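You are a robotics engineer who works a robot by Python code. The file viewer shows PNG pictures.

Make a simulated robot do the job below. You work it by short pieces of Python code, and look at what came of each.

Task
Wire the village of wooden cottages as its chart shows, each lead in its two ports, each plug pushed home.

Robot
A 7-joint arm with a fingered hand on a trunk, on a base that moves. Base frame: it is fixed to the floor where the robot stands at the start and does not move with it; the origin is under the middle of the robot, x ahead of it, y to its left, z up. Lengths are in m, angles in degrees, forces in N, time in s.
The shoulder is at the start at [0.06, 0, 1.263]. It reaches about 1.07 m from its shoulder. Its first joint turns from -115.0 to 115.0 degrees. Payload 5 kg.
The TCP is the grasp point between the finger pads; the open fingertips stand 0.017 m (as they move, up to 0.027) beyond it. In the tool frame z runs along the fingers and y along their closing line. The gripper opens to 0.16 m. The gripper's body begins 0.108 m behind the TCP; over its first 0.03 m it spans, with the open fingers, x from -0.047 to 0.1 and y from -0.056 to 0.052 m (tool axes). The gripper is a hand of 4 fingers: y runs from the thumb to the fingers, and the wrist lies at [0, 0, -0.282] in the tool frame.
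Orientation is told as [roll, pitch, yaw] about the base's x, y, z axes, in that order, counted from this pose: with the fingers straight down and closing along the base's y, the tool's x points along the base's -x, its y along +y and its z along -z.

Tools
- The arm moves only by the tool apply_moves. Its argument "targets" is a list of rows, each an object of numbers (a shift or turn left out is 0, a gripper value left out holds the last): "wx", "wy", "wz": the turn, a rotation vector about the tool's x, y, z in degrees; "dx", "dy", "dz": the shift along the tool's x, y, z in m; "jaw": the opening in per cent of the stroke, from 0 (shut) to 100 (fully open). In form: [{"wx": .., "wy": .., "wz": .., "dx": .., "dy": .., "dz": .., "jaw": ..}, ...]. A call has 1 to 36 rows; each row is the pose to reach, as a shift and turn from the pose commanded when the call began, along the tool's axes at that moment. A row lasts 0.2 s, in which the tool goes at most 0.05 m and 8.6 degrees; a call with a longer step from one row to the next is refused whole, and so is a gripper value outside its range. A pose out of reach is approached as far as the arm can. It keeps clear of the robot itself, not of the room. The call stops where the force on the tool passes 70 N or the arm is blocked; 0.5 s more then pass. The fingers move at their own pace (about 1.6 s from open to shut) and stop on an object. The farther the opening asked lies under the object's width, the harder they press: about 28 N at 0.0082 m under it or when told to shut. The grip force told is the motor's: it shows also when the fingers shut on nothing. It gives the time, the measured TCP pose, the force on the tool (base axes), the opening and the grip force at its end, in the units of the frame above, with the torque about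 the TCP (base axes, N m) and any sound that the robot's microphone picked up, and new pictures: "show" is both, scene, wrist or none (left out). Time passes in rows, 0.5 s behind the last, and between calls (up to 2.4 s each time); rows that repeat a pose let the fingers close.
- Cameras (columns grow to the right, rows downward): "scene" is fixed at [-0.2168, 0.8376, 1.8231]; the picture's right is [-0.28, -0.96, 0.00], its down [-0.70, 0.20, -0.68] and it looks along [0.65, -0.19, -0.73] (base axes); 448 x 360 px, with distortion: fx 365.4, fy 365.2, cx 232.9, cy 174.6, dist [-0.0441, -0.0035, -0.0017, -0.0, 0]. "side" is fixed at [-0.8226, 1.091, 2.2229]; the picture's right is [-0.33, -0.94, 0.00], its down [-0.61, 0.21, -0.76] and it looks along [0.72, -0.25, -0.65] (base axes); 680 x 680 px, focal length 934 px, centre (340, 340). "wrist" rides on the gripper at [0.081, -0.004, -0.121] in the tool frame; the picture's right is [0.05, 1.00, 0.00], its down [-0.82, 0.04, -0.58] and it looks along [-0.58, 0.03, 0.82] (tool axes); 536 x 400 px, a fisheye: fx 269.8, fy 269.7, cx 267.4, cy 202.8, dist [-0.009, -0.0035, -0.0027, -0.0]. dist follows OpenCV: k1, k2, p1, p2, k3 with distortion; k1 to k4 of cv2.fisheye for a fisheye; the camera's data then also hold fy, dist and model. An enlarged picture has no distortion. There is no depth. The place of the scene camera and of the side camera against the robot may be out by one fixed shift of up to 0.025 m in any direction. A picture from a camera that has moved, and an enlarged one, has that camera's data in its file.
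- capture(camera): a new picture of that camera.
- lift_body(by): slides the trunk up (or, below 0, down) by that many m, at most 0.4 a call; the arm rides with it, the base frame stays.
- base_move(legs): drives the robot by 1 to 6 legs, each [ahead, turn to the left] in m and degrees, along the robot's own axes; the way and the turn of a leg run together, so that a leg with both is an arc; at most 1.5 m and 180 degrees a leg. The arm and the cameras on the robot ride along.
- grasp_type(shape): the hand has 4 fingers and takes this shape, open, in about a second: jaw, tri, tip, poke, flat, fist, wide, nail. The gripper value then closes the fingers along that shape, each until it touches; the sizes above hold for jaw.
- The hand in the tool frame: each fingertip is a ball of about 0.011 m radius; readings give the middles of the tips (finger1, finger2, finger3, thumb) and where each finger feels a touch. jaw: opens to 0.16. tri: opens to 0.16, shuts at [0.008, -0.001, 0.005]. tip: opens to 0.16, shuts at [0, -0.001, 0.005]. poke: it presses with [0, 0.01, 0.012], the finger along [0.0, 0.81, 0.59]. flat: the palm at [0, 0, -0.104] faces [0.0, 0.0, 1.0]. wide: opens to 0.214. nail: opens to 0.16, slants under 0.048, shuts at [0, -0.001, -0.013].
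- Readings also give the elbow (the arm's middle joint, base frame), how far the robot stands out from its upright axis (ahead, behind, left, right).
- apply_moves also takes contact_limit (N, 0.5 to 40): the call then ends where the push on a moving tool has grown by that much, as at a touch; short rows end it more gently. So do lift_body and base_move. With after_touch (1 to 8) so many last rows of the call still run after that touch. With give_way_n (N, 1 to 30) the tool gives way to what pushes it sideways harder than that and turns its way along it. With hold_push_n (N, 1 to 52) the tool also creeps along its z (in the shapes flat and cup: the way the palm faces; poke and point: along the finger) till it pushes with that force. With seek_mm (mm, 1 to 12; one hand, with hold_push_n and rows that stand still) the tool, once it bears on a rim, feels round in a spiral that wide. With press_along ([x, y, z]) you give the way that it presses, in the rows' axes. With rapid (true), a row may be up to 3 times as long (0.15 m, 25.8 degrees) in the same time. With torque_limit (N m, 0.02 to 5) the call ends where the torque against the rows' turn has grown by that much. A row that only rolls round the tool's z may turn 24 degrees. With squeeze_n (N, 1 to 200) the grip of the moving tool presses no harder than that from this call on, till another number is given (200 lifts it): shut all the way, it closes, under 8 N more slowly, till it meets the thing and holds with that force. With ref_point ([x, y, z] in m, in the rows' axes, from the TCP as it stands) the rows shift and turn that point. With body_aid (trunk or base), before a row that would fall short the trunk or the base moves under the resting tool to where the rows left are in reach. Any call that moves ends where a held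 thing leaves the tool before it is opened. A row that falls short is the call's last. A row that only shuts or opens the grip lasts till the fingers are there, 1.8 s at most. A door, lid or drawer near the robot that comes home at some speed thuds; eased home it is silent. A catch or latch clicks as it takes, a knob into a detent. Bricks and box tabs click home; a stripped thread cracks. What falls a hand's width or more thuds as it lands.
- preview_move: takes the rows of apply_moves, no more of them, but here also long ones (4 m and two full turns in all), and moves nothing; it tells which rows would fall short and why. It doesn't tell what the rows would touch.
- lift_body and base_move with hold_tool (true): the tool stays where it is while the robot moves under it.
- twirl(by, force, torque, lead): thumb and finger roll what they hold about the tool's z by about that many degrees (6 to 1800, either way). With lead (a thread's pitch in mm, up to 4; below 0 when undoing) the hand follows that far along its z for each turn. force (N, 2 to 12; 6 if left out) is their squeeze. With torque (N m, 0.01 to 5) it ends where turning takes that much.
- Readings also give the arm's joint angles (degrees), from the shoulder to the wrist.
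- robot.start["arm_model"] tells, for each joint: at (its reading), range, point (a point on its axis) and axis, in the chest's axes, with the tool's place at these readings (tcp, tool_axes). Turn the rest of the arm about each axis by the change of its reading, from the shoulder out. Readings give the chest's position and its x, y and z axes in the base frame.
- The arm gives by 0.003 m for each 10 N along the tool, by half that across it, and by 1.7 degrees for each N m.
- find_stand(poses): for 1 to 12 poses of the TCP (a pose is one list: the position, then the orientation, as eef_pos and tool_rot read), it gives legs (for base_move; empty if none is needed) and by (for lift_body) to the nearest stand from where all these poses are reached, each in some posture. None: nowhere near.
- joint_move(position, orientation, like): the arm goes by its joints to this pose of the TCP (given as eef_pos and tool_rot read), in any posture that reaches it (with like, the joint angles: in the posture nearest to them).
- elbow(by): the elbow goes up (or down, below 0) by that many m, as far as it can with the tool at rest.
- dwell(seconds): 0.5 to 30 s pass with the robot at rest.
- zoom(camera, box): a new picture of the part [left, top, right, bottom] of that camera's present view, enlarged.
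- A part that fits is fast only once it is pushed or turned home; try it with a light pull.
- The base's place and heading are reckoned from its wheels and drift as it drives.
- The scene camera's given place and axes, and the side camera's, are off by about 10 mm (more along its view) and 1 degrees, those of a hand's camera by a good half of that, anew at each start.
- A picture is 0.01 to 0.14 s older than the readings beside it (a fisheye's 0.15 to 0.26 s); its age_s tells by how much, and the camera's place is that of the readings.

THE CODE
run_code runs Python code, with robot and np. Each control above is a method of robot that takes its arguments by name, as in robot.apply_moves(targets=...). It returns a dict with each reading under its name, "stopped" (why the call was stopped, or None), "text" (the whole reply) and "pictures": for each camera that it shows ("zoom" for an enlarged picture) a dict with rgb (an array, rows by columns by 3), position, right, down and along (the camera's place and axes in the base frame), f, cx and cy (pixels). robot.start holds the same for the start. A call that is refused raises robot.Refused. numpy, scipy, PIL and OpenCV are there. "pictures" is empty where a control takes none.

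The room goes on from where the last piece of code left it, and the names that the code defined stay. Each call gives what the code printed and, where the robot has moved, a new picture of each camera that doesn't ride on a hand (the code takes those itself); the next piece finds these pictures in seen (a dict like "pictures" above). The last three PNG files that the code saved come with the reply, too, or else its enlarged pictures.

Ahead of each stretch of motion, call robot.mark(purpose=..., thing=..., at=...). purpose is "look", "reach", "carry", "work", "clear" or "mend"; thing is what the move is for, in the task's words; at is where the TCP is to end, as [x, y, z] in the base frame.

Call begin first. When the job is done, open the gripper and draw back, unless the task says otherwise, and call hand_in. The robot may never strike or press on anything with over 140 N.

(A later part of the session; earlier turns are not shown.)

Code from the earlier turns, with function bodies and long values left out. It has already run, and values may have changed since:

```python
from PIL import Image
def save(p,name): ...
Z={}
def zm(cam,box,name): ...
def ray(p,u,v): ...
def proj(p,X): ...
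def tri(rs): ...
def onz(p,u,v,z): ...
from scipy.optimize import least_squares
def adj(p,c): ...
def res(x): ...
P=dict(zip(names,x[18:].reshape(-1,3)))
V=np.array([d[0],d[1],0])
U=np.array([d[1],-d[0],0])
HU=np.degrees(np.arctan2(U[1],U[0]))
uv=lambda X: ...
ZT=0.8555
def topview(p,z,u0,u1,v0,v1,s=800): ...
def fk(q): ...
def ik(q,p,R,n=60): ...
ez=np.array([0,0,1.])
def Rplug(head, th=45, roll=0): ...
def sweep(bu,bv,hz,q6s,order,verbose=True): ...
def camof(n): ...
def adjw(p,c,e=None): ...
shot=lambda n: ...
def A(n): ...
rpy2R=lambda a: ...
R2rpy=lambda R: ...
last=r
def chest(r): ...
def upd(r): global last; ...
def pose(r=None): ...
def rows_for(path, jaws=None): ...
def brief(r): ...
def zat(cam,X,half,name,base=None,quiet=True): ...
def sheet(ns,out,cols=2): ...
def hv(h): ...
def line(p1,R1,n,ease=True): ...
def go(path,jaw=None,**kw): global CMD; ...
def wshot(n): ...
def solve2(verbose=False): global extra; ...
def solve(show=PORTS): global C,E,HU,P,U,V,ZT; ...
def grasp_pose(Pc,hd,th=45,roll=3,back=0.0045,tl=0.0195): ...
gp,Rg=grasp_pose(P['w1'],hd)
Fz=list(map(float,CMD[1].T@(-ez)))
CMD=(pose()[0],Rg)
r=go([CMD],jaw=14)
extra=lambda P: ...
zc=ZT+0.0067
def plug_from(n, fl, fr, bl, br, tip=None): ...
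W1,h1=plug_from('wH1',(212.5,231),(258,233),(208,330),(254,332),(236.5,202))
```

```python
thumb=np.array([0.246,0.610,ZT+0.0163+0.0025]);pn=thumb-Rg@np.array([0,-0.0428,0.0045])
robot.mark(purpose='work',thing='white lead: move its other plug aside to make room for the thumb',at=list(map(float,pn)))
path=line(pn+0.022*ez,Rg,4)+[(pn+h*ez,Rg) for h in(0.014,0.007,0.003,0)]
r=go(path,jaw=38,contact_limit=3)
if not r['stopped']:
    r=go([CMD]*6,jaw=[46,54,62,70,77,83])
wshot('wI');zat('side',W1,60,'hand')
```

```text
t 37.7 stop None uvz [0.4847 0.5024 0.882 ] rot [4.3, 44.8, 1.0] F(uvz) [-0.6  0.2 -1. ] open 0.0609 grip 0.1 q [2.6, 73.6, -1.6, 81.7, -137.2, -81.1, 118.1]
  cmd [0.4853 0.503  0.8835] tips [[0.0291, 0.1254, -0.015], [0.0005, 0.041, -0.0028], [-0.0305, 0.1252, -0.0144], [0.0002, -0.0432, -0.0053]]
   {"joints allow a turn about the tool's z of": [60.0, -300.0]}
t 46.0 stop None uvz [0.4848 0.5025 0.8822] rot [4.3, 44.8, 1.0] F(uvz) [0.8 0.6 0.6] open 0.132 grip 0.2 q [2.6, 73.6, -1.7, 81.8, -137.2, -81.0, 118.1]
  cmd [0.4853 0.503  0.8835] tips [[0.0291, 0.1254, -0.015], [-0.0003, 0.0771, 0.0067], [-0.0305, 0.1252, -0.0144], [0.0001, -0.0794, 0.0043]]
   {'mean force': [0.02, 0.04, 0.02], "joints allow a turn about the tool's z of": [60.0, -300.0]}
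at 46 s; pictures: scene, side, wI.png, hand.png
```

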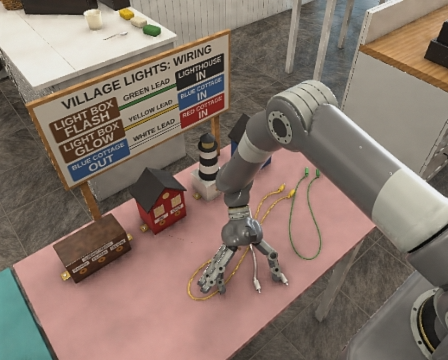

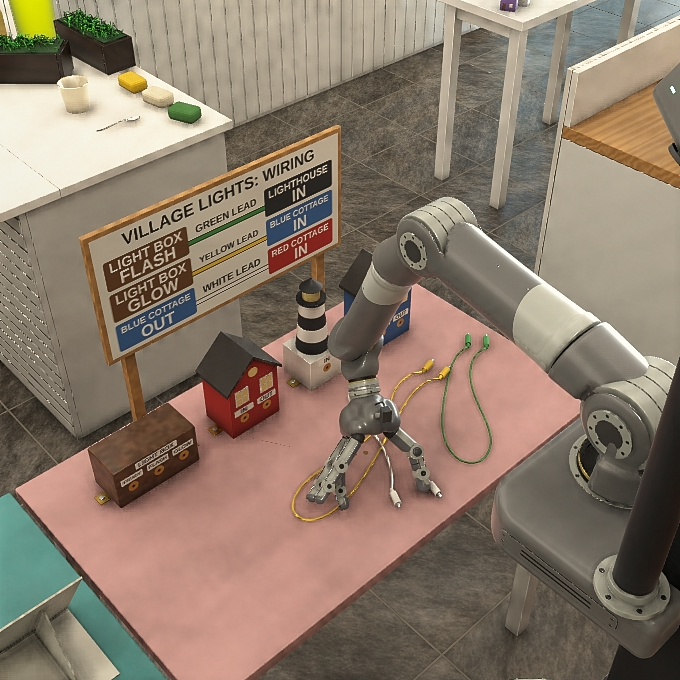

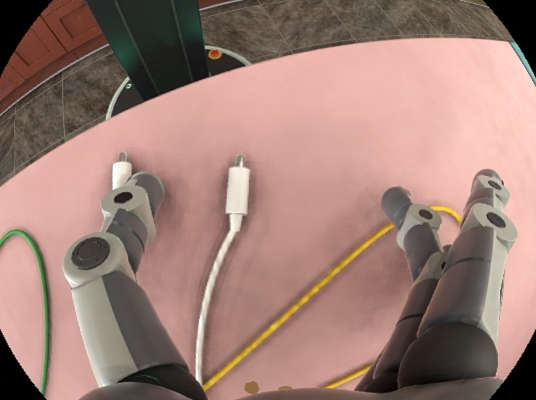

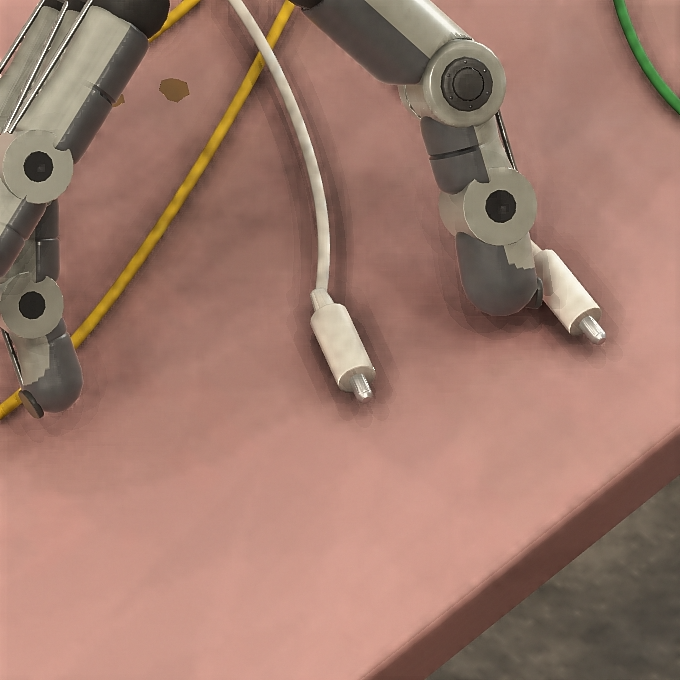

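```python
TH=np.array([0,-0.0242,-0.0136])
def nail_pose(Pc,hd,th=45,roll=9,back=0.008,tl=0.0225):
    a=hv(hd);l=np.cross(ez,a);R=Rplug(hd,th,roll)
    thumb=Pc-back*a+tl*l;thumb[2]=ZT+0.0155
    return thumb-R@TH,R
gp,Rg=nail_pose(W1,h1)
robot.mark(purpose='reach',thing='left plug of the white lead',at=list(map(float,gp)))
p0=CMD[0];path=line(gp+0.018*ez,Rg,7)
path=[(p+ez*0.008*np.sin(np.pi*(i+1)/7),R) for i,(p,R) in enumerate(path)]
r=go(path,jaw=14)
wshot('wJ');zat('wrist',W1,75,'wJ1','wJ');zat('side',W1,45,'hand')
```

```text
t 47.9 stop None uvz [0.4689 0.4886 0.8854] rot [12.8, 44.2, 6.9] F(uvz) [-0.3  0.4 -0.4] open 0.0405 grip 0.0 q [7.2, 72.0, -0.2, 86.6, -137.7, -77.3, 109.0]
  cmd [0.4693 0.4894 0.8871] tips [[0.0291, 0.1254, -0.015], [0.0, 0.0239, -0.0121], [-0.0305, 0.1252, -0.0144], [0.0004, -0.0328, -0.0145]]
   {"joints allow a turn about the tool's z of": [70.0, -290.0]}
at 48 s; pictures: scene, side, wJ.png, wJ1.png, hand.png
```

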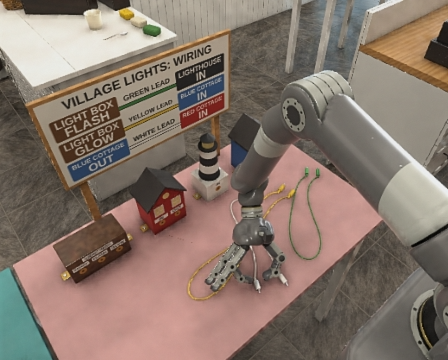

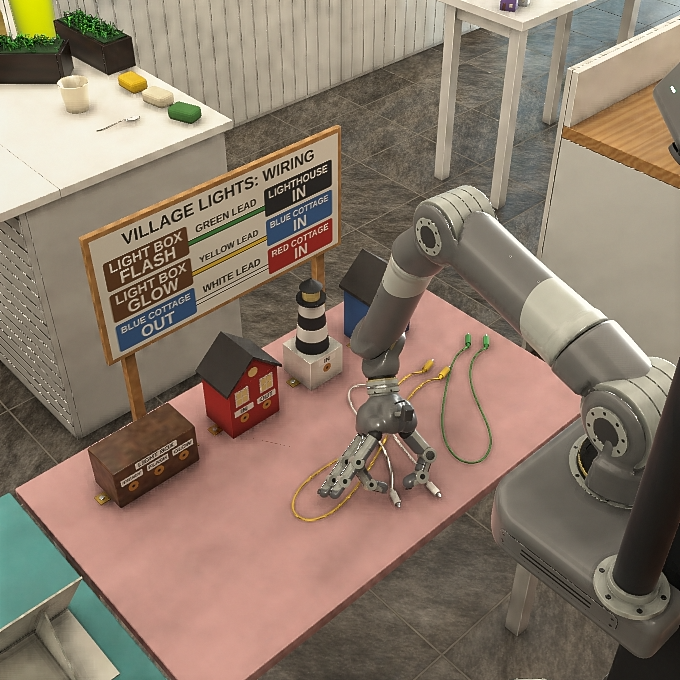

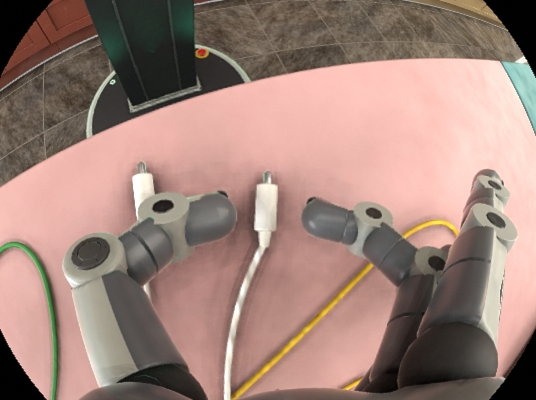

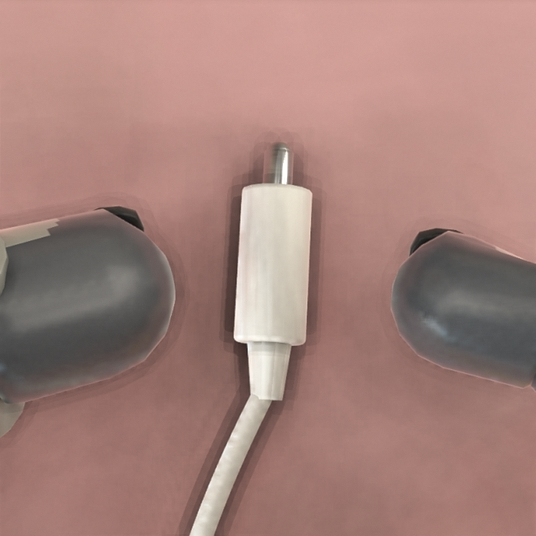

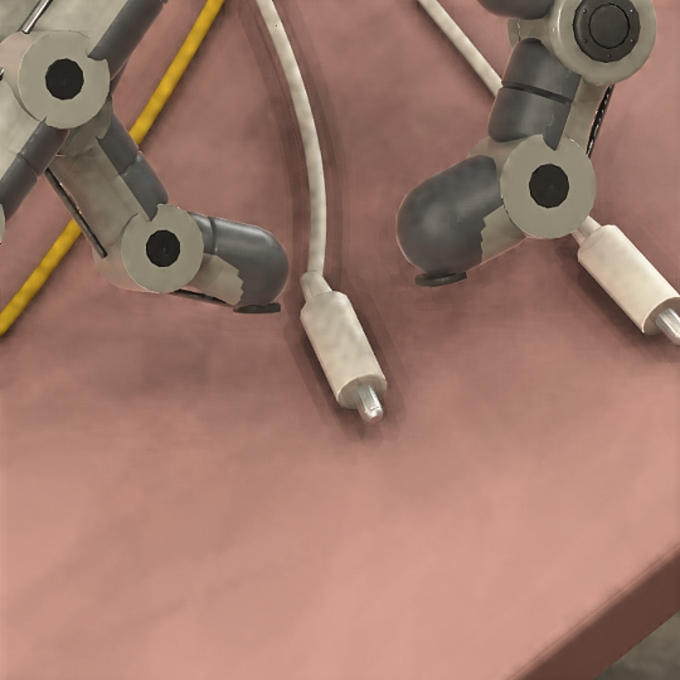

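```python
W1,h1=plug_from('wJ1',(243,187),(312,191),(234,340),(305,344),(281,143))
gp,Rg=nail_pose(W1,h1)
path=[(gp+h*ez,Rg) for h in(0.012,0.007,0.004,0.002,0,-0.002,-0.004,-0.006)]
r=go(path,jaw=14,contact_limit=4)
print('height over planned',pose()[0][2]-gp[2])
def tipinfo():
    p_,R_=pose()
    print(' tips z-ZT',[round((p_+R_@t)[2]-ZT,4) for t in last['fingertips']])
    if last.get('touch'):print(' touch z-ZT',[None if t is None else round((p_+R_@t)[2]-ZT,4) for t in last['touch']])
tipinfo()
wshot('wK');zat('wrist',W1,75,'wK1','wK');zat('side',W1,45,'hand')
```

```text
front [0.2281 0.6322 0.866 ] back [0.2563 0.6308 0.866 ] len 0.0282 dia 0.013 0.013 head 177.29
tip [0.2193 0.6327 0.866 ] 0.0088 177.04
t 50.0 stop stopped in row 7: the force on the tool changed by as much as was asked; the commanded pose now lies on the row's line, as far along as the tool got uvz [0.4688 0.4899 0.8673] rot [12.7, 44.2, 6.3] F(uvz) [-0.4  0.7  0.9] open 0.0224 grip 0.1 q [7.0, 74.3, -0.6, 84.8, -137.2, -76.7, 108.6]
  cmd [0.4691 0.4903 0.8631] tips [[0.0292, 0.1231, -0.0123], [-0.0004, 0.0213, -0.0121], [-0.0304, 0.1245, -0.0143], [0.0005, -0.0224, -0.0144]]
   {'touch': [None, None, None, [-0.0075, -0.0251, -0.0017]], "joints allow a turn about the tool's z of": [70.0, -290.0], 'stopped in row 7': "the force on the tool changed by as much as was asked; the commanded pose now lies on the row's line, as far along as the tool got"}
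height over planned -0.001796503938284566
 tips z-ZT [np.float64(0.0564), np.float64(0.0195), np.float64(0.0164), np.float64(0.0149)]
 touch z-ZT [None, None, None, np.float64(-0.0)]
at 50 s; pictures: scene, side, wK.png, wK1.png, hand.png
```

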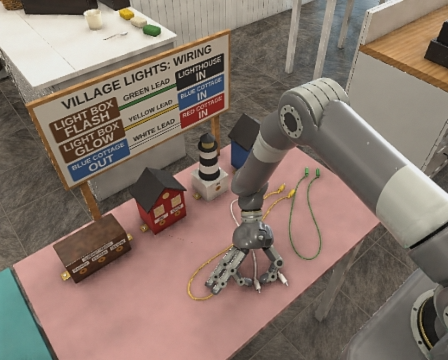

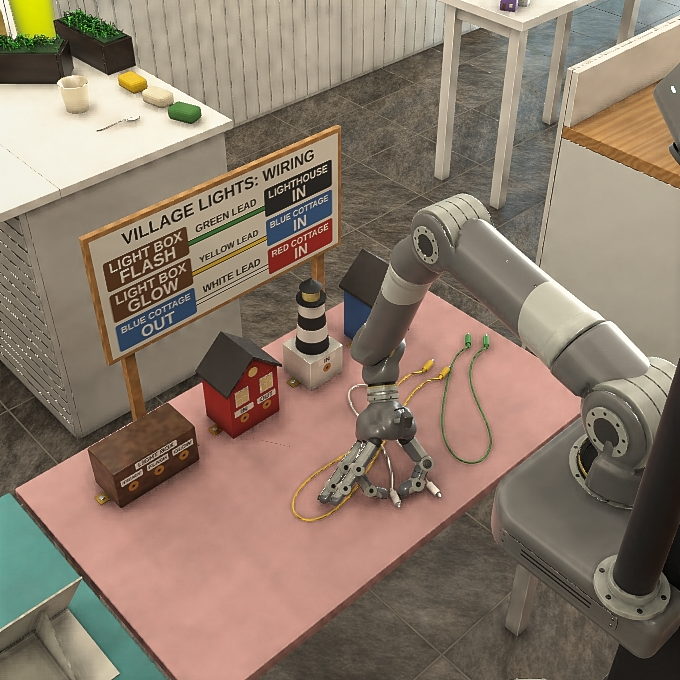

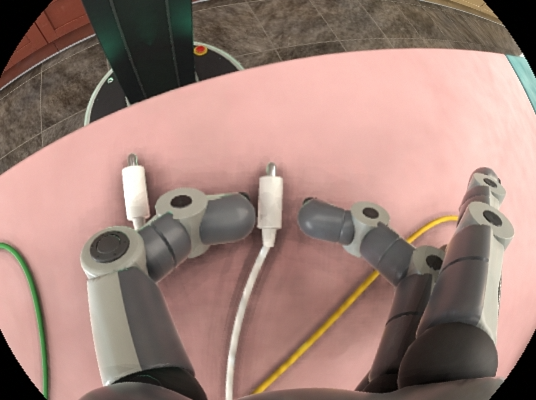

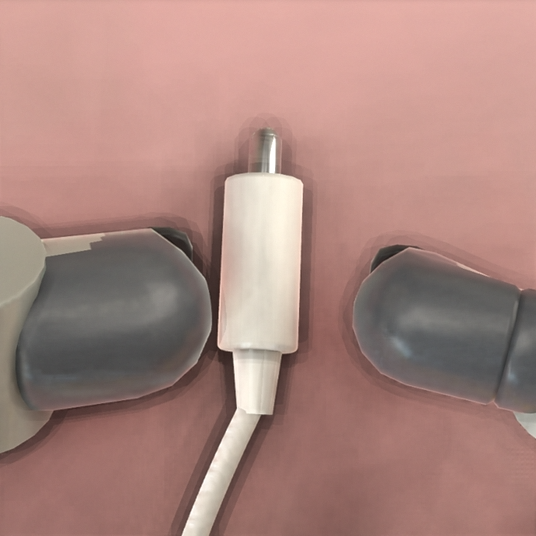

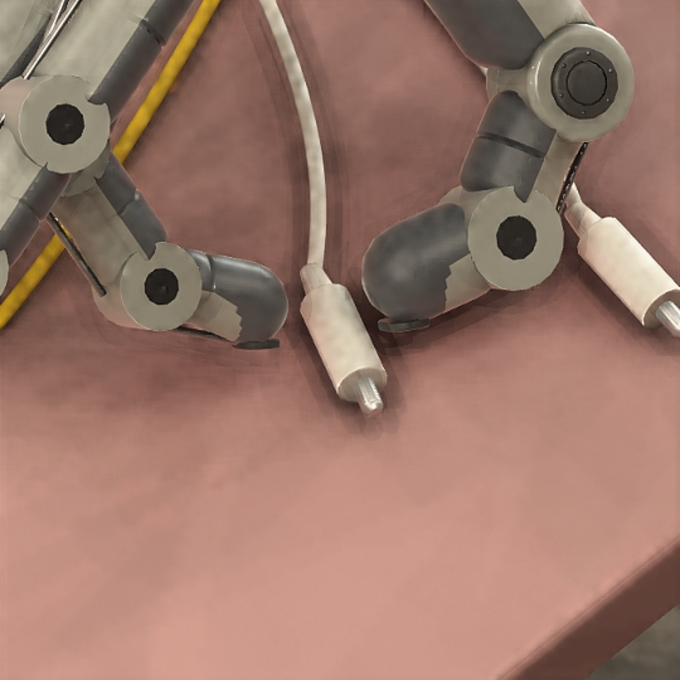

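```python
CMD=(np.array([gp[0],gp[1],pose()[0][2]]),Rg)
l=np.cross(ez,hv(h1))
pg=CMD[0]+0.003*l-0.003*ez
r=go([(CMD[0]+0.003*l-0.001*ez,Rg),(pg,Rg)]);tipinfo()
r=go([CMD]*2,jaw=0,squeeze_n=5);tipinfo()
wshot('wL');zat('wrist',W1,75,'wL1','wL');zat('side',W1,45,'hand')
```

```text
t 50.9 stop None uvz [0.4675 0.4881 0.8672] rot [12.3, 44.2, 6.0] F(uvz) [-1.1  0.6  9.8] open 0.0223 grip 0.0 q [6.9, 74.4, -0.8, 84.9, -137.2, -76.5, 108.5]
  cmd [0.4678 0.4876 0.8643] tips [[0.0292, 0.1231, -0.0123], [-0.0004, 0.0213, -0.0121], [-0.0304, 0.1245, -0.0143], [0.0001, -0.0227, -0.0146]]
   {'touch': [None, None, None, [-0.0075, -0.024, -0.0029]], "joints allow a turn about the tool's z of": [70.0, -290.0]}
 tips z-ZT [np.float64(0.0557), np.float64(0.0193), np.float64(0.0157), np.float64(0.0147)]
 touch z-ZT [None, None, None, np.float64(0.001)]
t 52.4 stop None uvz [0.4691 0.4873 0.8661] rot [12.7, 44.1, 6.3] F(uvz) [-0.8 -0.   7.2] open 0.0061 grip 4.7 q [7.1, 74.4, -0.8, 84.9, -137.2, -76.4, 108.1]
  cmd [0.4678 0.4876 0.8643] tips [[0.0301, 0.1137, -0.0057], [0.0008, 0.0124, -0.012], [-0.0305, 0.1168, -0.0087], [-0.0003, -0.0172, -0.0151]]
   {'mean force': [-0.5, -1.45, 7.17], 'touch': [None, [-0.0024, 0.0036, -0.0045], [-0.0374, 0.1149, -0.0013], [-0.0045, -0.0134, -0.0034]], "joints allow a turn about the tool's z of": [70.0, -290.0]}
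 tips z-ZT [np.float64(0.0497), np.float64(0.0177), np.float64(0.0101), np.float64(0.0144)]
 touch z-ZT [None, np.float64(0.0088), np.float64(-0.0002), np.float64(0.0039)]
at 52 s; pictures: scene, side, wL.png, wL1.png, hand.png
```

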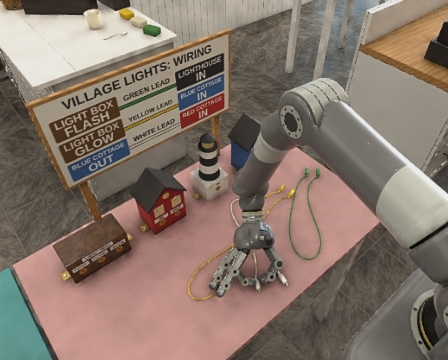

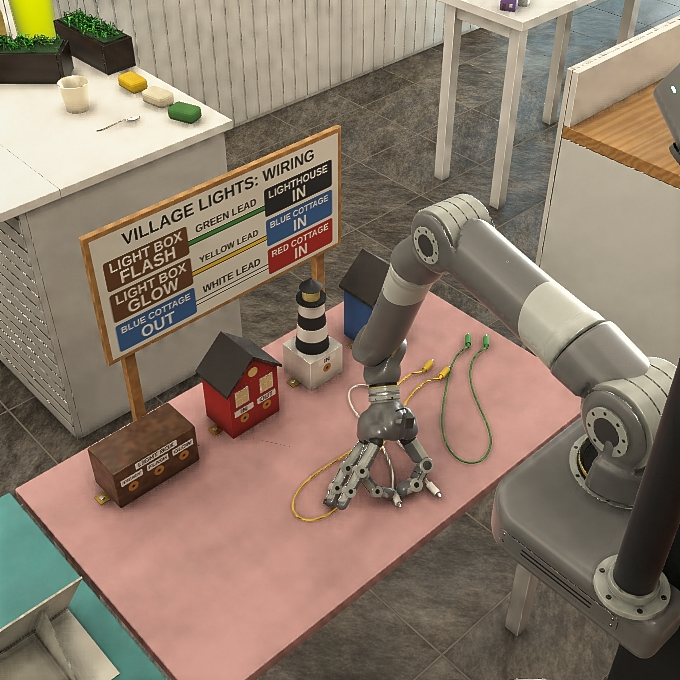

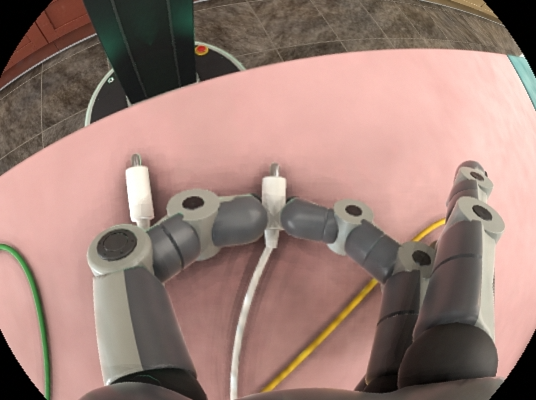

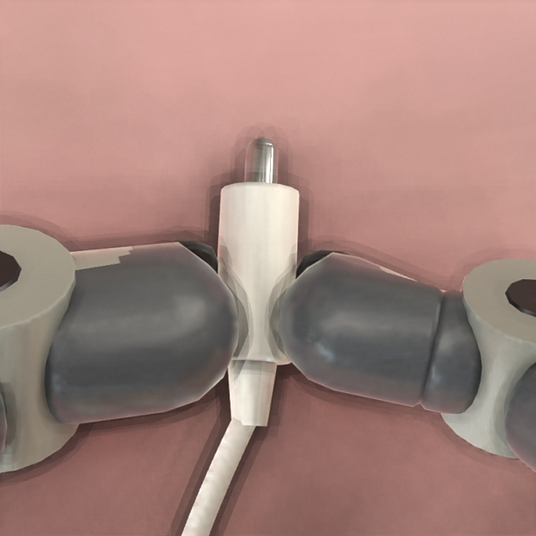

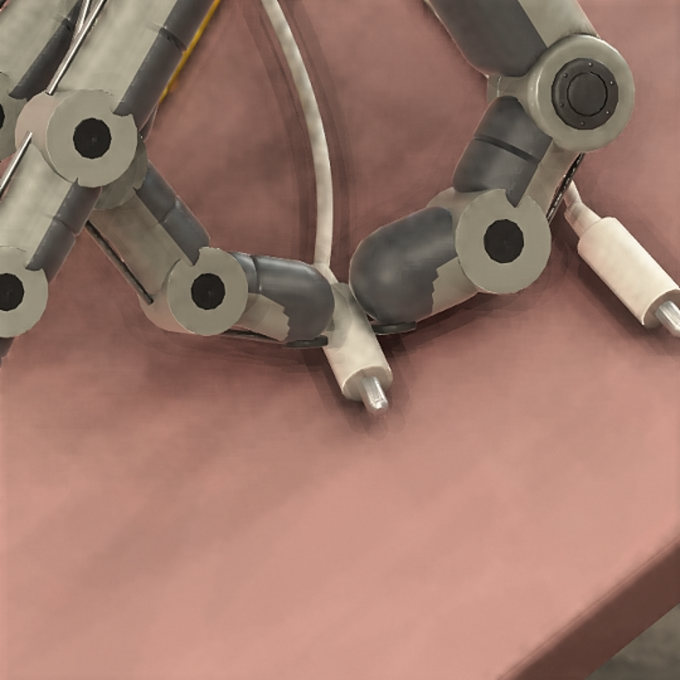

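```python
robot.mark(purpose='carry',thing='white lead plug to red cottage IN',at=list(map(float,P['redin']-0.03*U)))
p0=CMD[0]
r=go([(p0+h*ez,Rg) for h in(0.004,0.010,0.018,0.028,0.040,0.052)]);tipinfo()
wshot('wM');zat('wrist',W1+0.05*ez,75,'wM1','wM');zat('side',W1+0.05*ez,45,'hand');zat('scene',W1+0.05*ez,38,'s_hand')
```

```text
t 54.3 stop None uvz [0.4665 0.4867 0.9155] rot [12.8, 44.2, 6.3] F(uvz) [-0.3 -1.1  0. ] open 0.0047 grip 3.2 q [7.1, 67.5, -0.9, 90.2, -136.7, -78.5, 109.4]
  cmd [0.4678 0.4876 0.9163] tips [[0.0293, 0.1111, -0.0043], [-0.0003, 0.0122, -0.0107], [-0.0299, 0.1089, -0.0038], [0.0006, -0.0163, -0.0145]]
   {'touch': [None, [-0.0026, 0.004, -0.0016], None, [-0.0024, -0.0084, -0.0029]], "joints allow a turn about the tool's z of": [70.0, -300.0]}
 tips z-ZT [np.float64(0.0973), np.float64(0.0654), np.float64(0.0553), np.float64(0.0642)]
 touch z-ZT [None, np.float64(0.0561), None, np.float64(0.0552)]
at 54 s; pictures: scene, side, wM1.png, hand.png, s_hand.png
```

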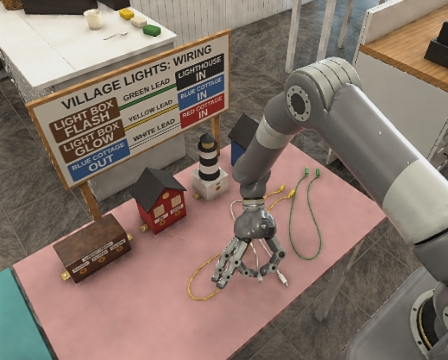

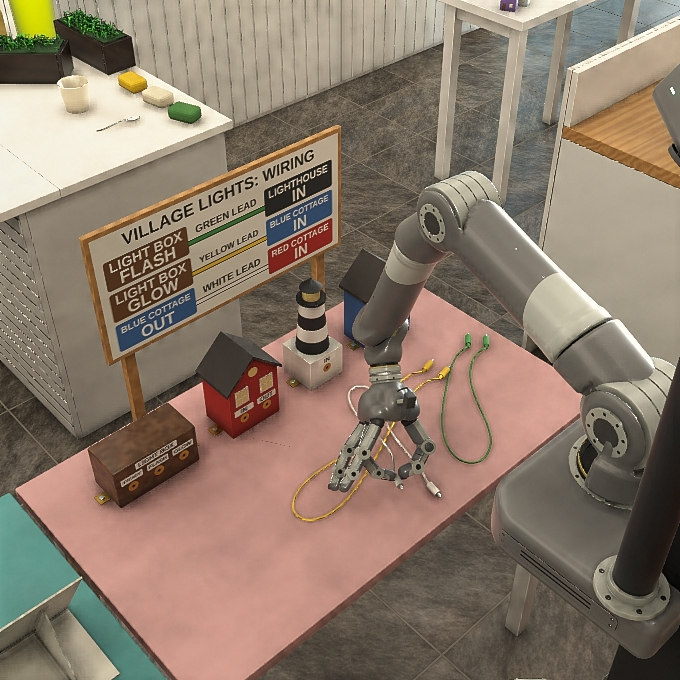

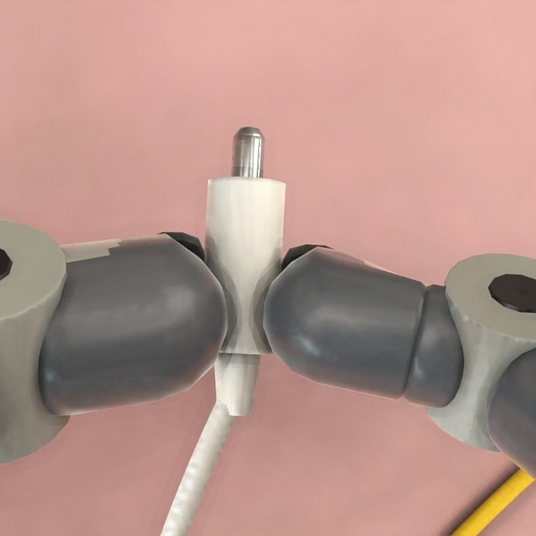

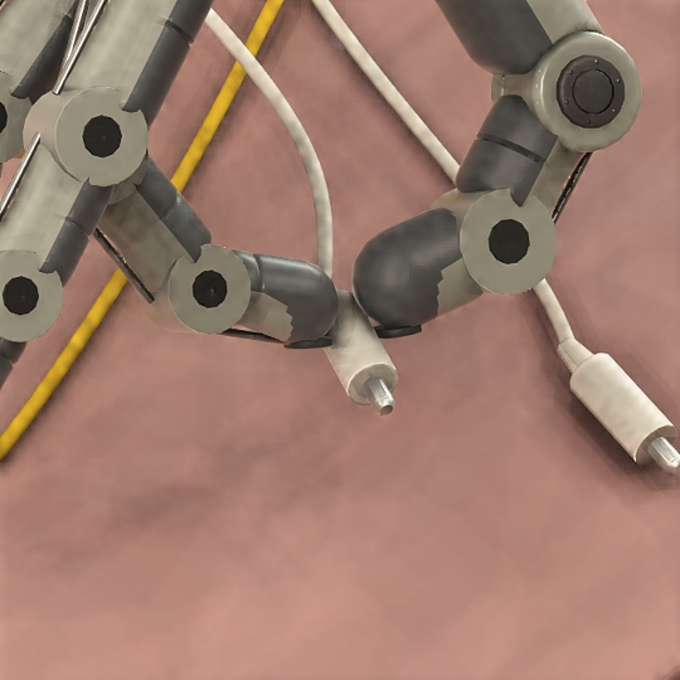

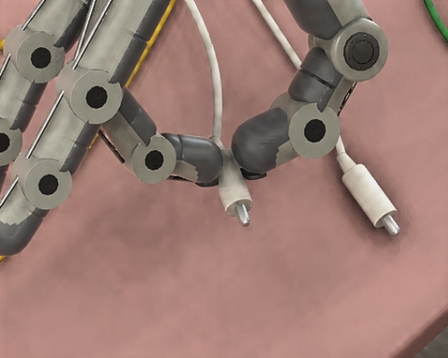

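```python
from scipy.ndimage import map_coordinates,gaussian_filter
from PIL import ImageDraw
def projN(p,X):
    d=X-p['position'];z=d@p['along']
    return np.c_[p['cx']+p['f']*(d@p['right'])/z,p['cy']+p['f']*(d@p['down'])/z]
DIM=dict(L=0.028,r=0.0065,lp=0.010,rp=0.00265)
def contour(p,F,a,D,parts):
    # F: centre of front face, a: axis. returns 3D pts and 3D tangents
    v=p['position']-F;vp=v-(v@a)*a;dist=np.linalg.norm(vp);e1=vp/dist;e2=np.cross(a,e1);X=[];T=[]
    def side(r,ss):
        c=r/dist;s_=np.sqrt(1-c*c)
        for sg in(1,-1):
            for s in ss:X.append(F+s*a+r*(c*e1+sg*s_*e2));T.append(a)
    def rim(s,r,angs):
        for t in np.radians(angs):X.append(F+s*a+r*(np.cos(t)*e1+np.sin(t)*e2));T.append(-np.sin(t)*e1+np.cos(t)*e2)
    if 'side' in parts:side(D['r'],-np.linspace(0.0015,parts['side'],10))
    if 'pin' in parts:side(D['rp'],np.linspace(parts['pin'],D['lp']-0.003,3))
    if 'front' in parts:rim(-0.0002,D['r']-0.0002,np.r_[np.linspace(-65,-30,5),np.linspace(30,65,5)] if parts['front']==1 else np.linspace(-160,160,21))
    if 'rear' in parts:rim(-D['L']+0.0002,D['r']-0.0002,np.linspace(-45,45,9))
    return np.array(X),np.array(T)
def edges(p,X,T,w):
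    im=p.setdefault('_g',gaussian_filter(np.asarray(p['rgb']).astype(float),(0.8,0.8,0)))
    x=projN(p,X);t=projN(p,X+1e-4*T)-x;t/=np.linalg.norm(t,axis=1)[:,None];n=np.c_[-t[:,1],t[:,0]]
    s=np.arange(-w,w+.01,.25);S=x[:,None]+s[None,:,None]*n[:,None]
    pr=np.stack([map_coordinates(im[...,c],[S[...,1]-.5,S[...,0]-.5],order=1,mode='nearest') for c in range(3)],-1)
    g=np.linalg.norm(np.gradient(pr,axis=1),axis=2)*np.exp(-0.5*(s/w)**2);i=g.argmax(1)
    return x+s[i][:,None]*n,n,g.max(1)
def hp(h,pt):return np.cos(np.radians(pt))*hv(h)+np.sin(np.radians(pt))*ez
def fitplug(views,F,h,pt,free=(),fixz=False,ws=(9,5,3),out='fit.png',off=None):
    D=dict(DIM);x=np.r_[F,h,pt,[D[k] for k in free]]
    for w in ws:
        Ed=[]
        for n,parts in views:
            X,T=contour(A(n),x[:3],hp(*x[3:5]),{**D,**dict(zip(free,x[5:]))},parts);Ed.append(edges(A(n),X,T,w))
        def res(x):
            r=[]
            for (n,parts),(e,nn,g) in zip(views,Ed):
                X,T=contour(A(n),x[:3],hp(*x[3:5]),{**D,**dict(zip(free,x[5:]))},parts)
                r+=list(((projN(A(n),X)-e)*nn).sum(1)*np.minimum(1,g/2)/0.4)
            if fixz:r+=[(x[2]-F[2])/1e-5,(x[4]-pt)/0.01]
            return np.array(r)
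        s=least_squares(res,x,x_scale=np.r_[.001,.001,.001,1,1,[.001]*len(free)],loss='cauchy');x=s.x
    ims=[]
    for (n,parts),(e,nn,g) in zip(views,Ed):
        im=Image.fromarray(np.asarray(Z[n]['rgb']).astype('uint8'));dr=ImageDraw.Draw(im)
        X,T=contour(A(n),x[:3],hp(*x[3:5]),{**D,**dict(zip(free,x[5:]))},parts)
        for q in projN(A(n),np.vstack([X,x[:3]+D['lp']*hp(*x[3:5])])):dr.ellipse([q[0]-1.2,q[1]-1.2,q[0]+1.2,q[1]+1.2],fill=(0,0,255))
        c=projN(A(n),x[None,:3]-0.01*hp(*x[3:5]))[0];Z['_'+n]={'rgb':np.array(im.crop((int(c[0])-170,int(c[1])-170,int(c[0])+170,int(c[1])+170)).resize((510,510)))};ims.append('_'+n)
    if out:sheet(ims,out,cols=min(3,len(ims)))
    sd=np.sqrt(np.diag(np.linalg.pinv(s.jac.T@s.jac)))
    print('fit',x.round(5),'sd',sd.round(4),'cost',round(s.cost,1),len(s.fun))
    return x
full={'side':0.026,'pin':0.002,'front':1,'rear':1}
x=fitplug([('wK1',full),('wJ1',full)],np.array([0.2281,0.6322,ZT+0.0065]),177.3,0,free=('L','r','rp'),fixz=True)
```

```text
code35:12: RuntimeWarning: invalid value encountered in sqrt
  c=r/dist;s_=np.sqrt(1-c*c)
fit [  0.2283   0.6319   0.8658 177.8117   0.       0.028    0.0065   0.0025] sd [0.     0.     0.     0.1077 0.01   0.0001 0.     0.    ] cost 85.1 92
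at 54 s; pictures: fit.png
```

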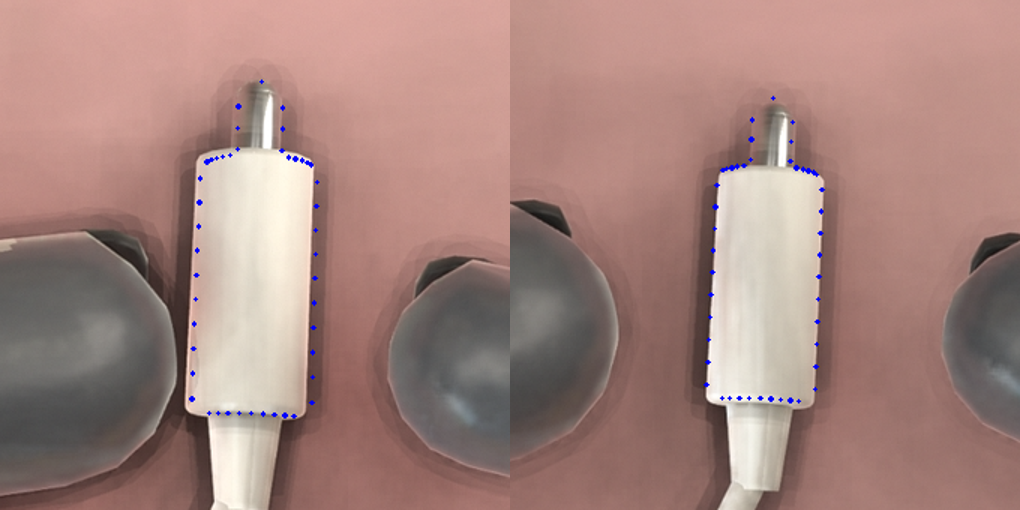

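```python
def fitplug(views,F,h,pt,free=(),fixz=False,ws=(9,5,3,2),out='fit.png',offsd=0.0012):
    D=dict(DIM);nf=len(free);nv=len(views);x=np.r_[F,h,pt,[D[k] for k in free],np.zeros(3*(nv-1))]
    cams=[A(n) for n,_ in views]
    def cont(x,i):
        o=0 if i==0 else x[5+nf+3*(i-1):5+nf+3*i]
        return contour(cams[i],x[:3]+o,hp(*x[3:5]),{**D,**dict(zip(free,x[5:5+nf]))},views[i][1])
    for w in ws:
        Ed=[edges(cams[i],*cont(x,i),w) for i in range(nv)]
        def res(x):
            r=[]
            for i,(e,nn,g) in enumerate(Ed):
                r+=list(((projN(cams[i],cont(x,i)[0])-e)*nn).sum(1)*np.minimum(1,g/2)/0.5)
            if fixz:r+=[(x[2]-F[2])/1e-4,(x[4]-pt)/0.1]
            r+=list(x[5+nf:]/offsd)
            return np.array(r)
        s=least_squares(res,x,x_scale=np.r_[.001,.001,.001,1,1,[.001]*(len(x)-5)],loss='soft_l1' if w>4 else 'cauchy');x=s.x
    ims=[]
    for i,(n,parts) in enumerate(views):
        X,T=cont(x,i);c=projN(cams[i],x[None,:3]-0.01*hp(*x[3:5]))[0];hh=int(0.03*cams[i]['f']/np.linalg.norm(x[:3]-cams[i]['position']));x0,y0=int(c[0])-hh,int(c[1])-hh
        im=Image.fromarray(np.asarray(Z[n]['rgb']).astype('uint8')).crop((x0,y0,x0+2*hh,y0+2*hh)).resize((500,500),Image.BICUBIC);dr=ImageDraw.Draw(im)
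        o=0 if i==0 else x[5+nf+3*(i-1):5+nf+3*i]
        for q in (projN(cams[i],np.vstack([X,x[:3]+o+D['lp']*hp(*x[3:5])]))-[x0,y0])*250/hh:dr.ellipse([q[0]-1.5,q[1]-1.5,q[0]+.5,q[1]+.5],fill=(0,0,255))
        Z['_'+n]={'rgb':np.array(im)};ims.append('_'+n)
    if out:sheet(ims,out,cols=min(3,len(ims)))
    sd=np.sqrt(np.diag(np.linalg.pinv(s.jac.T@s.jac)))
    print('fit',x.round(5).tolist(),'sd',sd[:5].round(4),'cost',round(s.cost,1),len(s.fun))
    return x
DIM['rp']=0.00275;DIM['lp']=0.0095
x=fitplug([('wK1',full)],np.array([0.2281,0.6322,ZT+0.0065]),177.3,0,free=('L','r','rp'),fixz=True,out='fit0.png')
x=fitplug([('wK1',full)],np.array([0.2281,0.6322,ZT+0.0065]),177.3,0,out=None)
p_,R_=pose()
F0=onz(A('wM1'),246.5,181,ZT+0.0556+0.002);print(F0,proj(A('hand'),F0))
held={'side':0.010,'pin':0.001,'front':1,'rear':1}
x=fitplug([('wM1',held)],F0,178,8,out=None)
```

```text
fit [0.2276, 0.63147, 0.86581, 177.3514, 0.00086, 0.02865, 0.00652, 0.00179] sd [0.     0.     0.0001 0.1565 0.0998] cost 7.1 47
fit [0.22796, 0.63106, 0.86789, 177.89318, 3.11568] sd [0.0001 0.0001 0.0002 0.2094 0.9284] cost 6.5 45
[0.228  0.6288 0.9169] [371.2828 377.0036]
fit [0.22767, 0.62899, 0.91553, 179.88608, 9.56839] sd [0.0001 0.0001 0.0003 0.4171 2.1434] cost 15.7 45
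at 54 s; pictures: fit0.png
```

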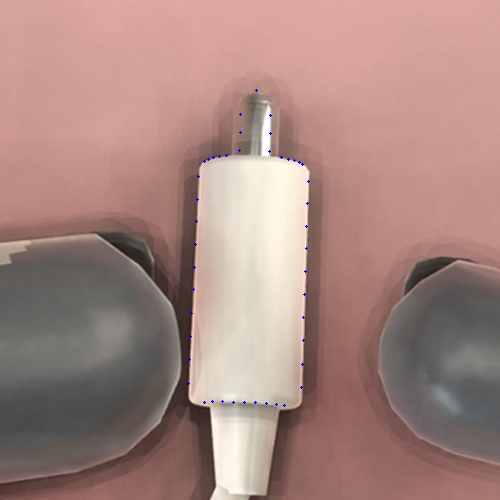

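```python
DIM.update(L=0.02865,r=0.00652,lp=0.009)
full={'side':0.026,'front':1,'rear':1};held={'side':0.010,'front':1,'rear':1}
x=fitplug([('wK1',full)],np.array([0.2276,0.6315,ZT+0.0065]),177.3,0,out=None)
x=fitplug([('wM1',held)],F0,178,8,out=None)
print('side pred front',proj(A('hand'),x[:3]),'tip',proj(A('hand'),x[:3]+0.009*hp(*x[3:5])))
x=fitplug([('wM1',held),('hand',{'side':0.010,'front':2})],x[:3],x[3],x[4])
print('touch mid',p_+R_@((np.array(last['touch'][1])+last['touch'][3])/2), 'axis at nails',x[:3]-0.013*hp(*x[3:5]))
```

```text
fit [0.22757, 0.63151, 0.86577, 177.30724, 0.13846] sd [0.0001 0.0001 0.0003 0.2278 0.8253] cost 5.2 39
fit [0.22698, 0.6296, 0.91287, 179.37999, 8.10529] sd [0.0001 0.0001 0.0003 0.4273 1.658 ] cost 4.5 39
side pred front [369.0109 392.0288] tip [382.9569 415.565 ]
fit [0.22711, 0.62959, 0.913, 178.80098, 6.62715, 0.00016, -0.00125, 0.00163] sd [0.0001 0.0001 0.0002 0.2802 0.6749] cost 13.1 83
touch mid [0.243  0.6278 0.915 ] axis at nails [0.24   0.6293 0.9115]
at 54 s; pictures: fit.png
```

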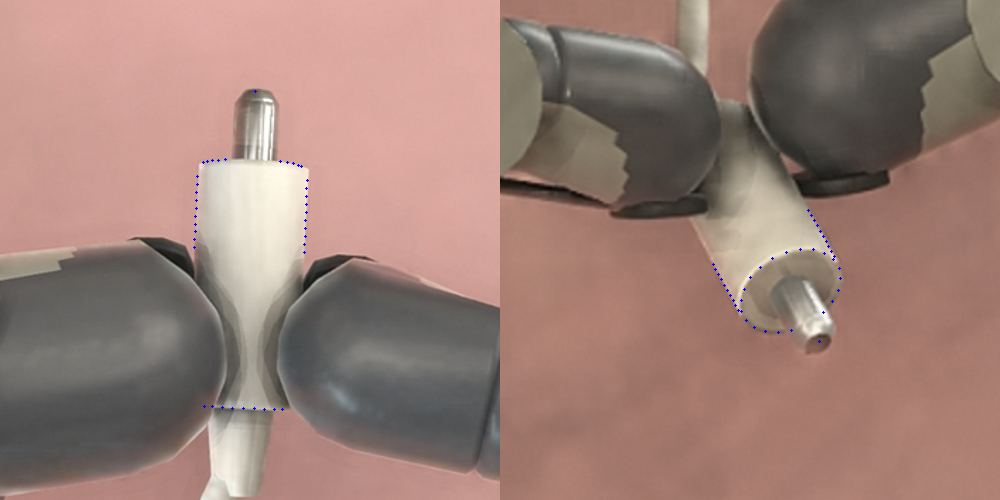

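```python
def inhand(x):
    p_,R_=pose();F=R_.T@(x[:3]-p_);a=R_.T@hp(*x[3:5])
    print('in hand: front',F,'axis',a,'tilt',np.degrees(np.arctan2(a[2],a[0])).round(1),'yaw',np.degrees(np.arcsin(a[1])).round(1));return F,a
def guess(IH):
    p_,R_=pose();F=p_+R_@IH[0];a=R_@IH[1]
    return F,np.degrees(np.arctan2(a[1],a[0])),np.degrees(np.arcsin(a[2]))
IH=inhand(x)
r=go([CMD]*3,jaw=0,squeeze_n=16);tipinfo()
wshot('wN');zat('wrist',W1+0.05*ez,75,'wN1','wN');zat('side',W1+0.05*ez,45,'hand')
x=fitplug([('wN1',held),('hand',{'side':0.010,'front':2})],*guess(IH));IH=inhand(x)
```

```text
in hand: front [ 0.0073 -0.0015  0.0105] axis [ 0.7865 -0.0074  0.6176] tilt 38.1 yaw -0.4
t 55.3 stop None uvz [0.4666 0.487  0.9156] rot [12.8, 44.2, 6.3] F(uvz) [ 0.9  0.5 -0.4] open 0.0033 grip 7.1 q [7.0, 67.5, -0.9, 90.1, -136.7, -78.6, 109.4]
  cmd [0.4678 0.4876 0.9163] tips [[0.0297, 0.1006, 0.0019], [0.0006, 0.0107, -0.0113], [-0.0296, 0.0954, 0.0042], [0.0006, -0.0163, -0.0145]]
   {'mean force': [-0.08, 0.11, -0.1], 'touch': [None, [-0.0026, 0.004, -0.0014], None, [-0.0035, -0.0083, -0.0026]], "joints allow a turn about the tool's z of": [70.0, -300.0]}
 tips z-ZT [np.float64(0.0916), np.float64(0.0663), np.float64(0.0479), np.float64(0.0643)]
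 touch z-ZT [None, np.float64(0.0561), None, np.float64(0.0544)]
fit [0.22685, 0.63001, 0.91283, 177.96005, 6.57964, 4e-05, -0.00141, 0.00159] sd [0.0001 0.0001 0.0002 0.2875 0.7129] cost 14.6 83
in hand: front [ 0.0073 -0.0014  0.0109] axis [0.7845 0.0069 0.62  ] tilt 38.3 yaw 0.4
at 55 s; pictures: scene, side, wN1.png, hand.png, fit.png
```

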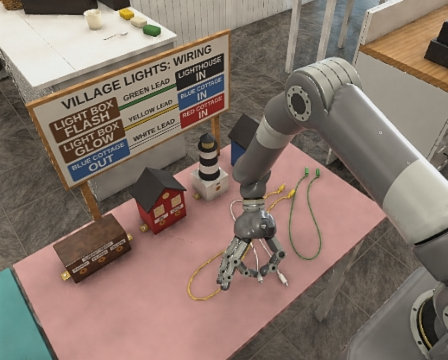

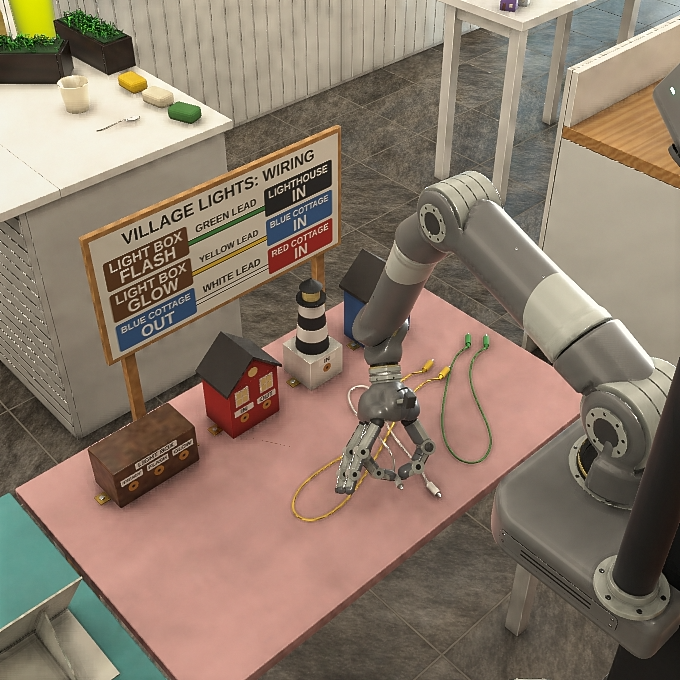

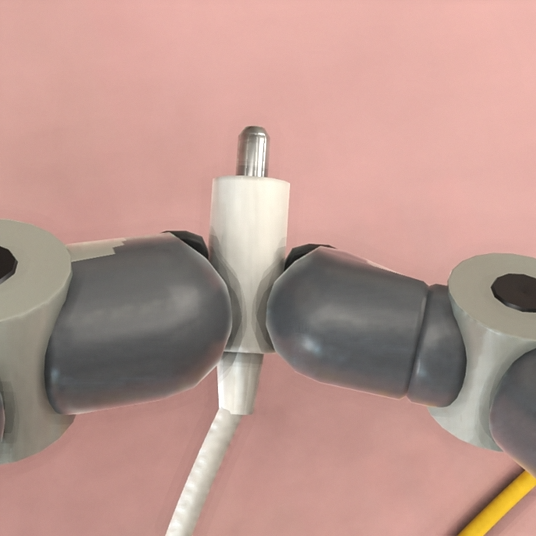

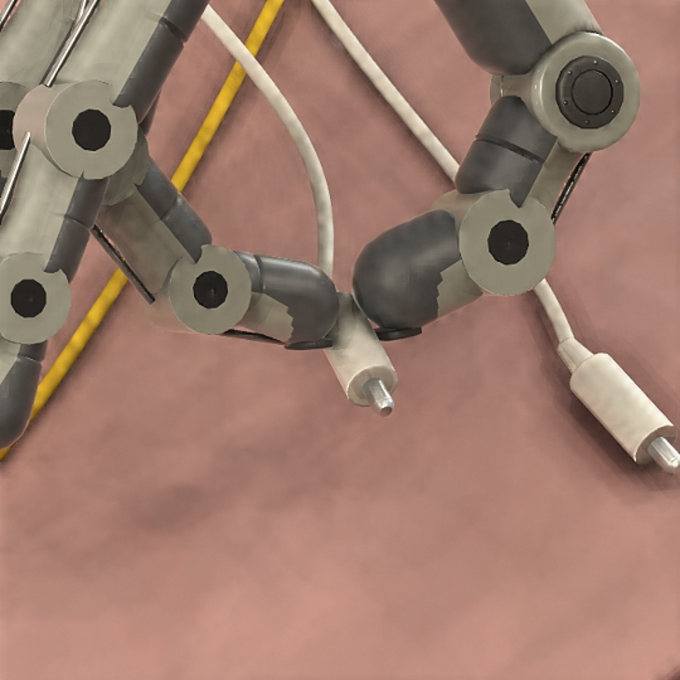

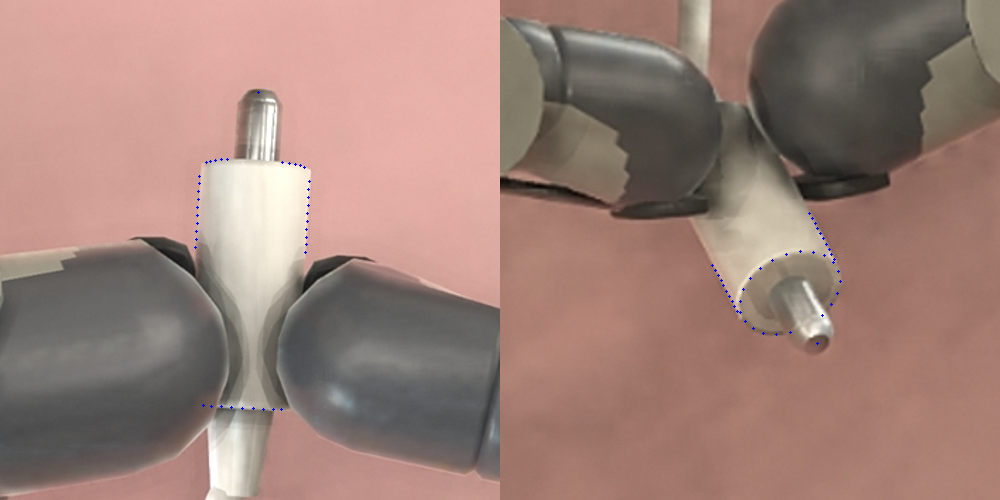

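```python
def hand_for(F,h,roll,IH,pitch=0):
    e1=IH[1]/np.linalg.norm(IH[1]);e2=np.array([0,1.,0])-e1[1]*e1;e2/=np.linalg.norm(e2)
    w1=hp(h,pitch);rt=np.cross(hv(h),ez);up=np.cross(rt,w1)
    w2=np.cos(np.radians(roll))*rt+np.sin(np.radians(roll))*up
    R=np.c_[w1,w2,np.cross(w1,w2)]@np.c_[e1,e2,np.cross(e1,e2)].T
    return F-R@IH[0],R
def plug_state(IH,c=None):
    p,R=c or CMD;F=p+R@IH[0];a=R@IH[1];h=np.degrees(np.arctan2(a[1],a[0]));pt=np.degrees(np.arcsin(a[2]))
    e2=R@(np.array([0,1.,0])-IH[1][1]*IH[1]);rt=np.cross(hv(h),ez);up=np.cross(rt,a)
    return F,h,np.degrees(np.arctan2(e2@up,e2@rt)),pt
def bez(pts,s):
    pts=np.array(pts,float)
    while len(pts)>1:pts=pts[:-1]*(1-s)+pts[1:]*s
    return pts[0]
W=lambda u,v,z:u*U+v*V+z*ez
def carry(ctrl,h1,roll1,n,turn=None,hs=1.0):
    F0,h0,r0,p0=plug_state(IH)
    dh=(h1-h0+180)%360-180 if turn is None else turn
    ss=np.linspace(0,1,n+1)[1:];ss=0.5*(ss+(3*ss**2-2*ss**3));path=[]
    for s_ in ss:
        t=min(1,s_/hs)
        path.append(hand_for(bez([F0]+ctrl,s_),h0+dh*t,r0+(roll1-r0)*t,IH,p0*(1-t)))
    return path
def simq(path):
    cp,cR=chest(last);q=np.array(last['joint angles']);Q=[]
    for p,R in path:q,e=ik(q,cR.T@(p-cp),cR.T@R);Q.append(q)
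    Q=np.array(Q);print('end q',Q[-1].round(),'min',Q.min(0).round(),'max',Q.max(0).round(),'maxstep',np.abs(np.diff(Q,axis=0)).max(0).round())
tgt=P['redin']-0.036*U
path=carry([W(0.50,0.54,0.99),W(0.66,0.585,0.96),tgt],HU,0,27)
simq(path)
for p,R in path[::3]:print(uv(p),uv(p+R@[0.03,0.11,0]),uv(p+R@[0,0,-.282]))
print(robot.preview_move(targets=rows_for(path))['text'])
```

```text
end q [-18.  63.  -3. 101.  26. -26.  92.] min [ -18.   54.   -3.   91. -135.  -78.   89.] max [ 21.  67.  16. 117.  26. -26. 118.] maxstep [ 4.  1.  3.  2. 14.  5.  7.]
[0.4704 0.4899 0.9209] [0.5026 0.5926 0.9587] [0.6299 0.3672 1.1184]
[0.4834 0.4993 0.9369] [0.5376 0.5928 0.9731] [0.612  0.3475 1.1367]
[0.5057 0.5117 0.9517] [0.585  0.5862 0.9858] [0.5864 0.3331 1.1545]
[0.538  0.526  0.9608] [0.6382 0.5703 0.9924] [0.5574 0.3346 1.1669]
[0.5783 0.541  0.9618] [0.6884 0.5466 0.9908] [0.5324 0.358  1.1713]
[0.6229 0.555  0.9548] [0.7282 0.5202 0.981 ] [0.5192 0.4018 1.1676]
[0.6668 0.5664 0.9416] [0.7542 0.497  0.9653] [0.5217 0.4573 1.1575]
[0.7054 0.5742 0.9256] [0.7675 0.481  0.947 ] [0.538  0.5126 1.144 ]
[0.7351 0.5783 0.9104] [0.7724 0.4724 0.9299] [0.5603 0.5574 1.1307]
every row is in reach
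fingertips at the last pose, as now bent (base frame): [[0.526, 0.743, 0.919], [0.462, 0.813, 0.911], [0.482, 0.729, 0.88], [0.449, 0.838, 0.913]]
at 55 s; pictures: scene, side
```

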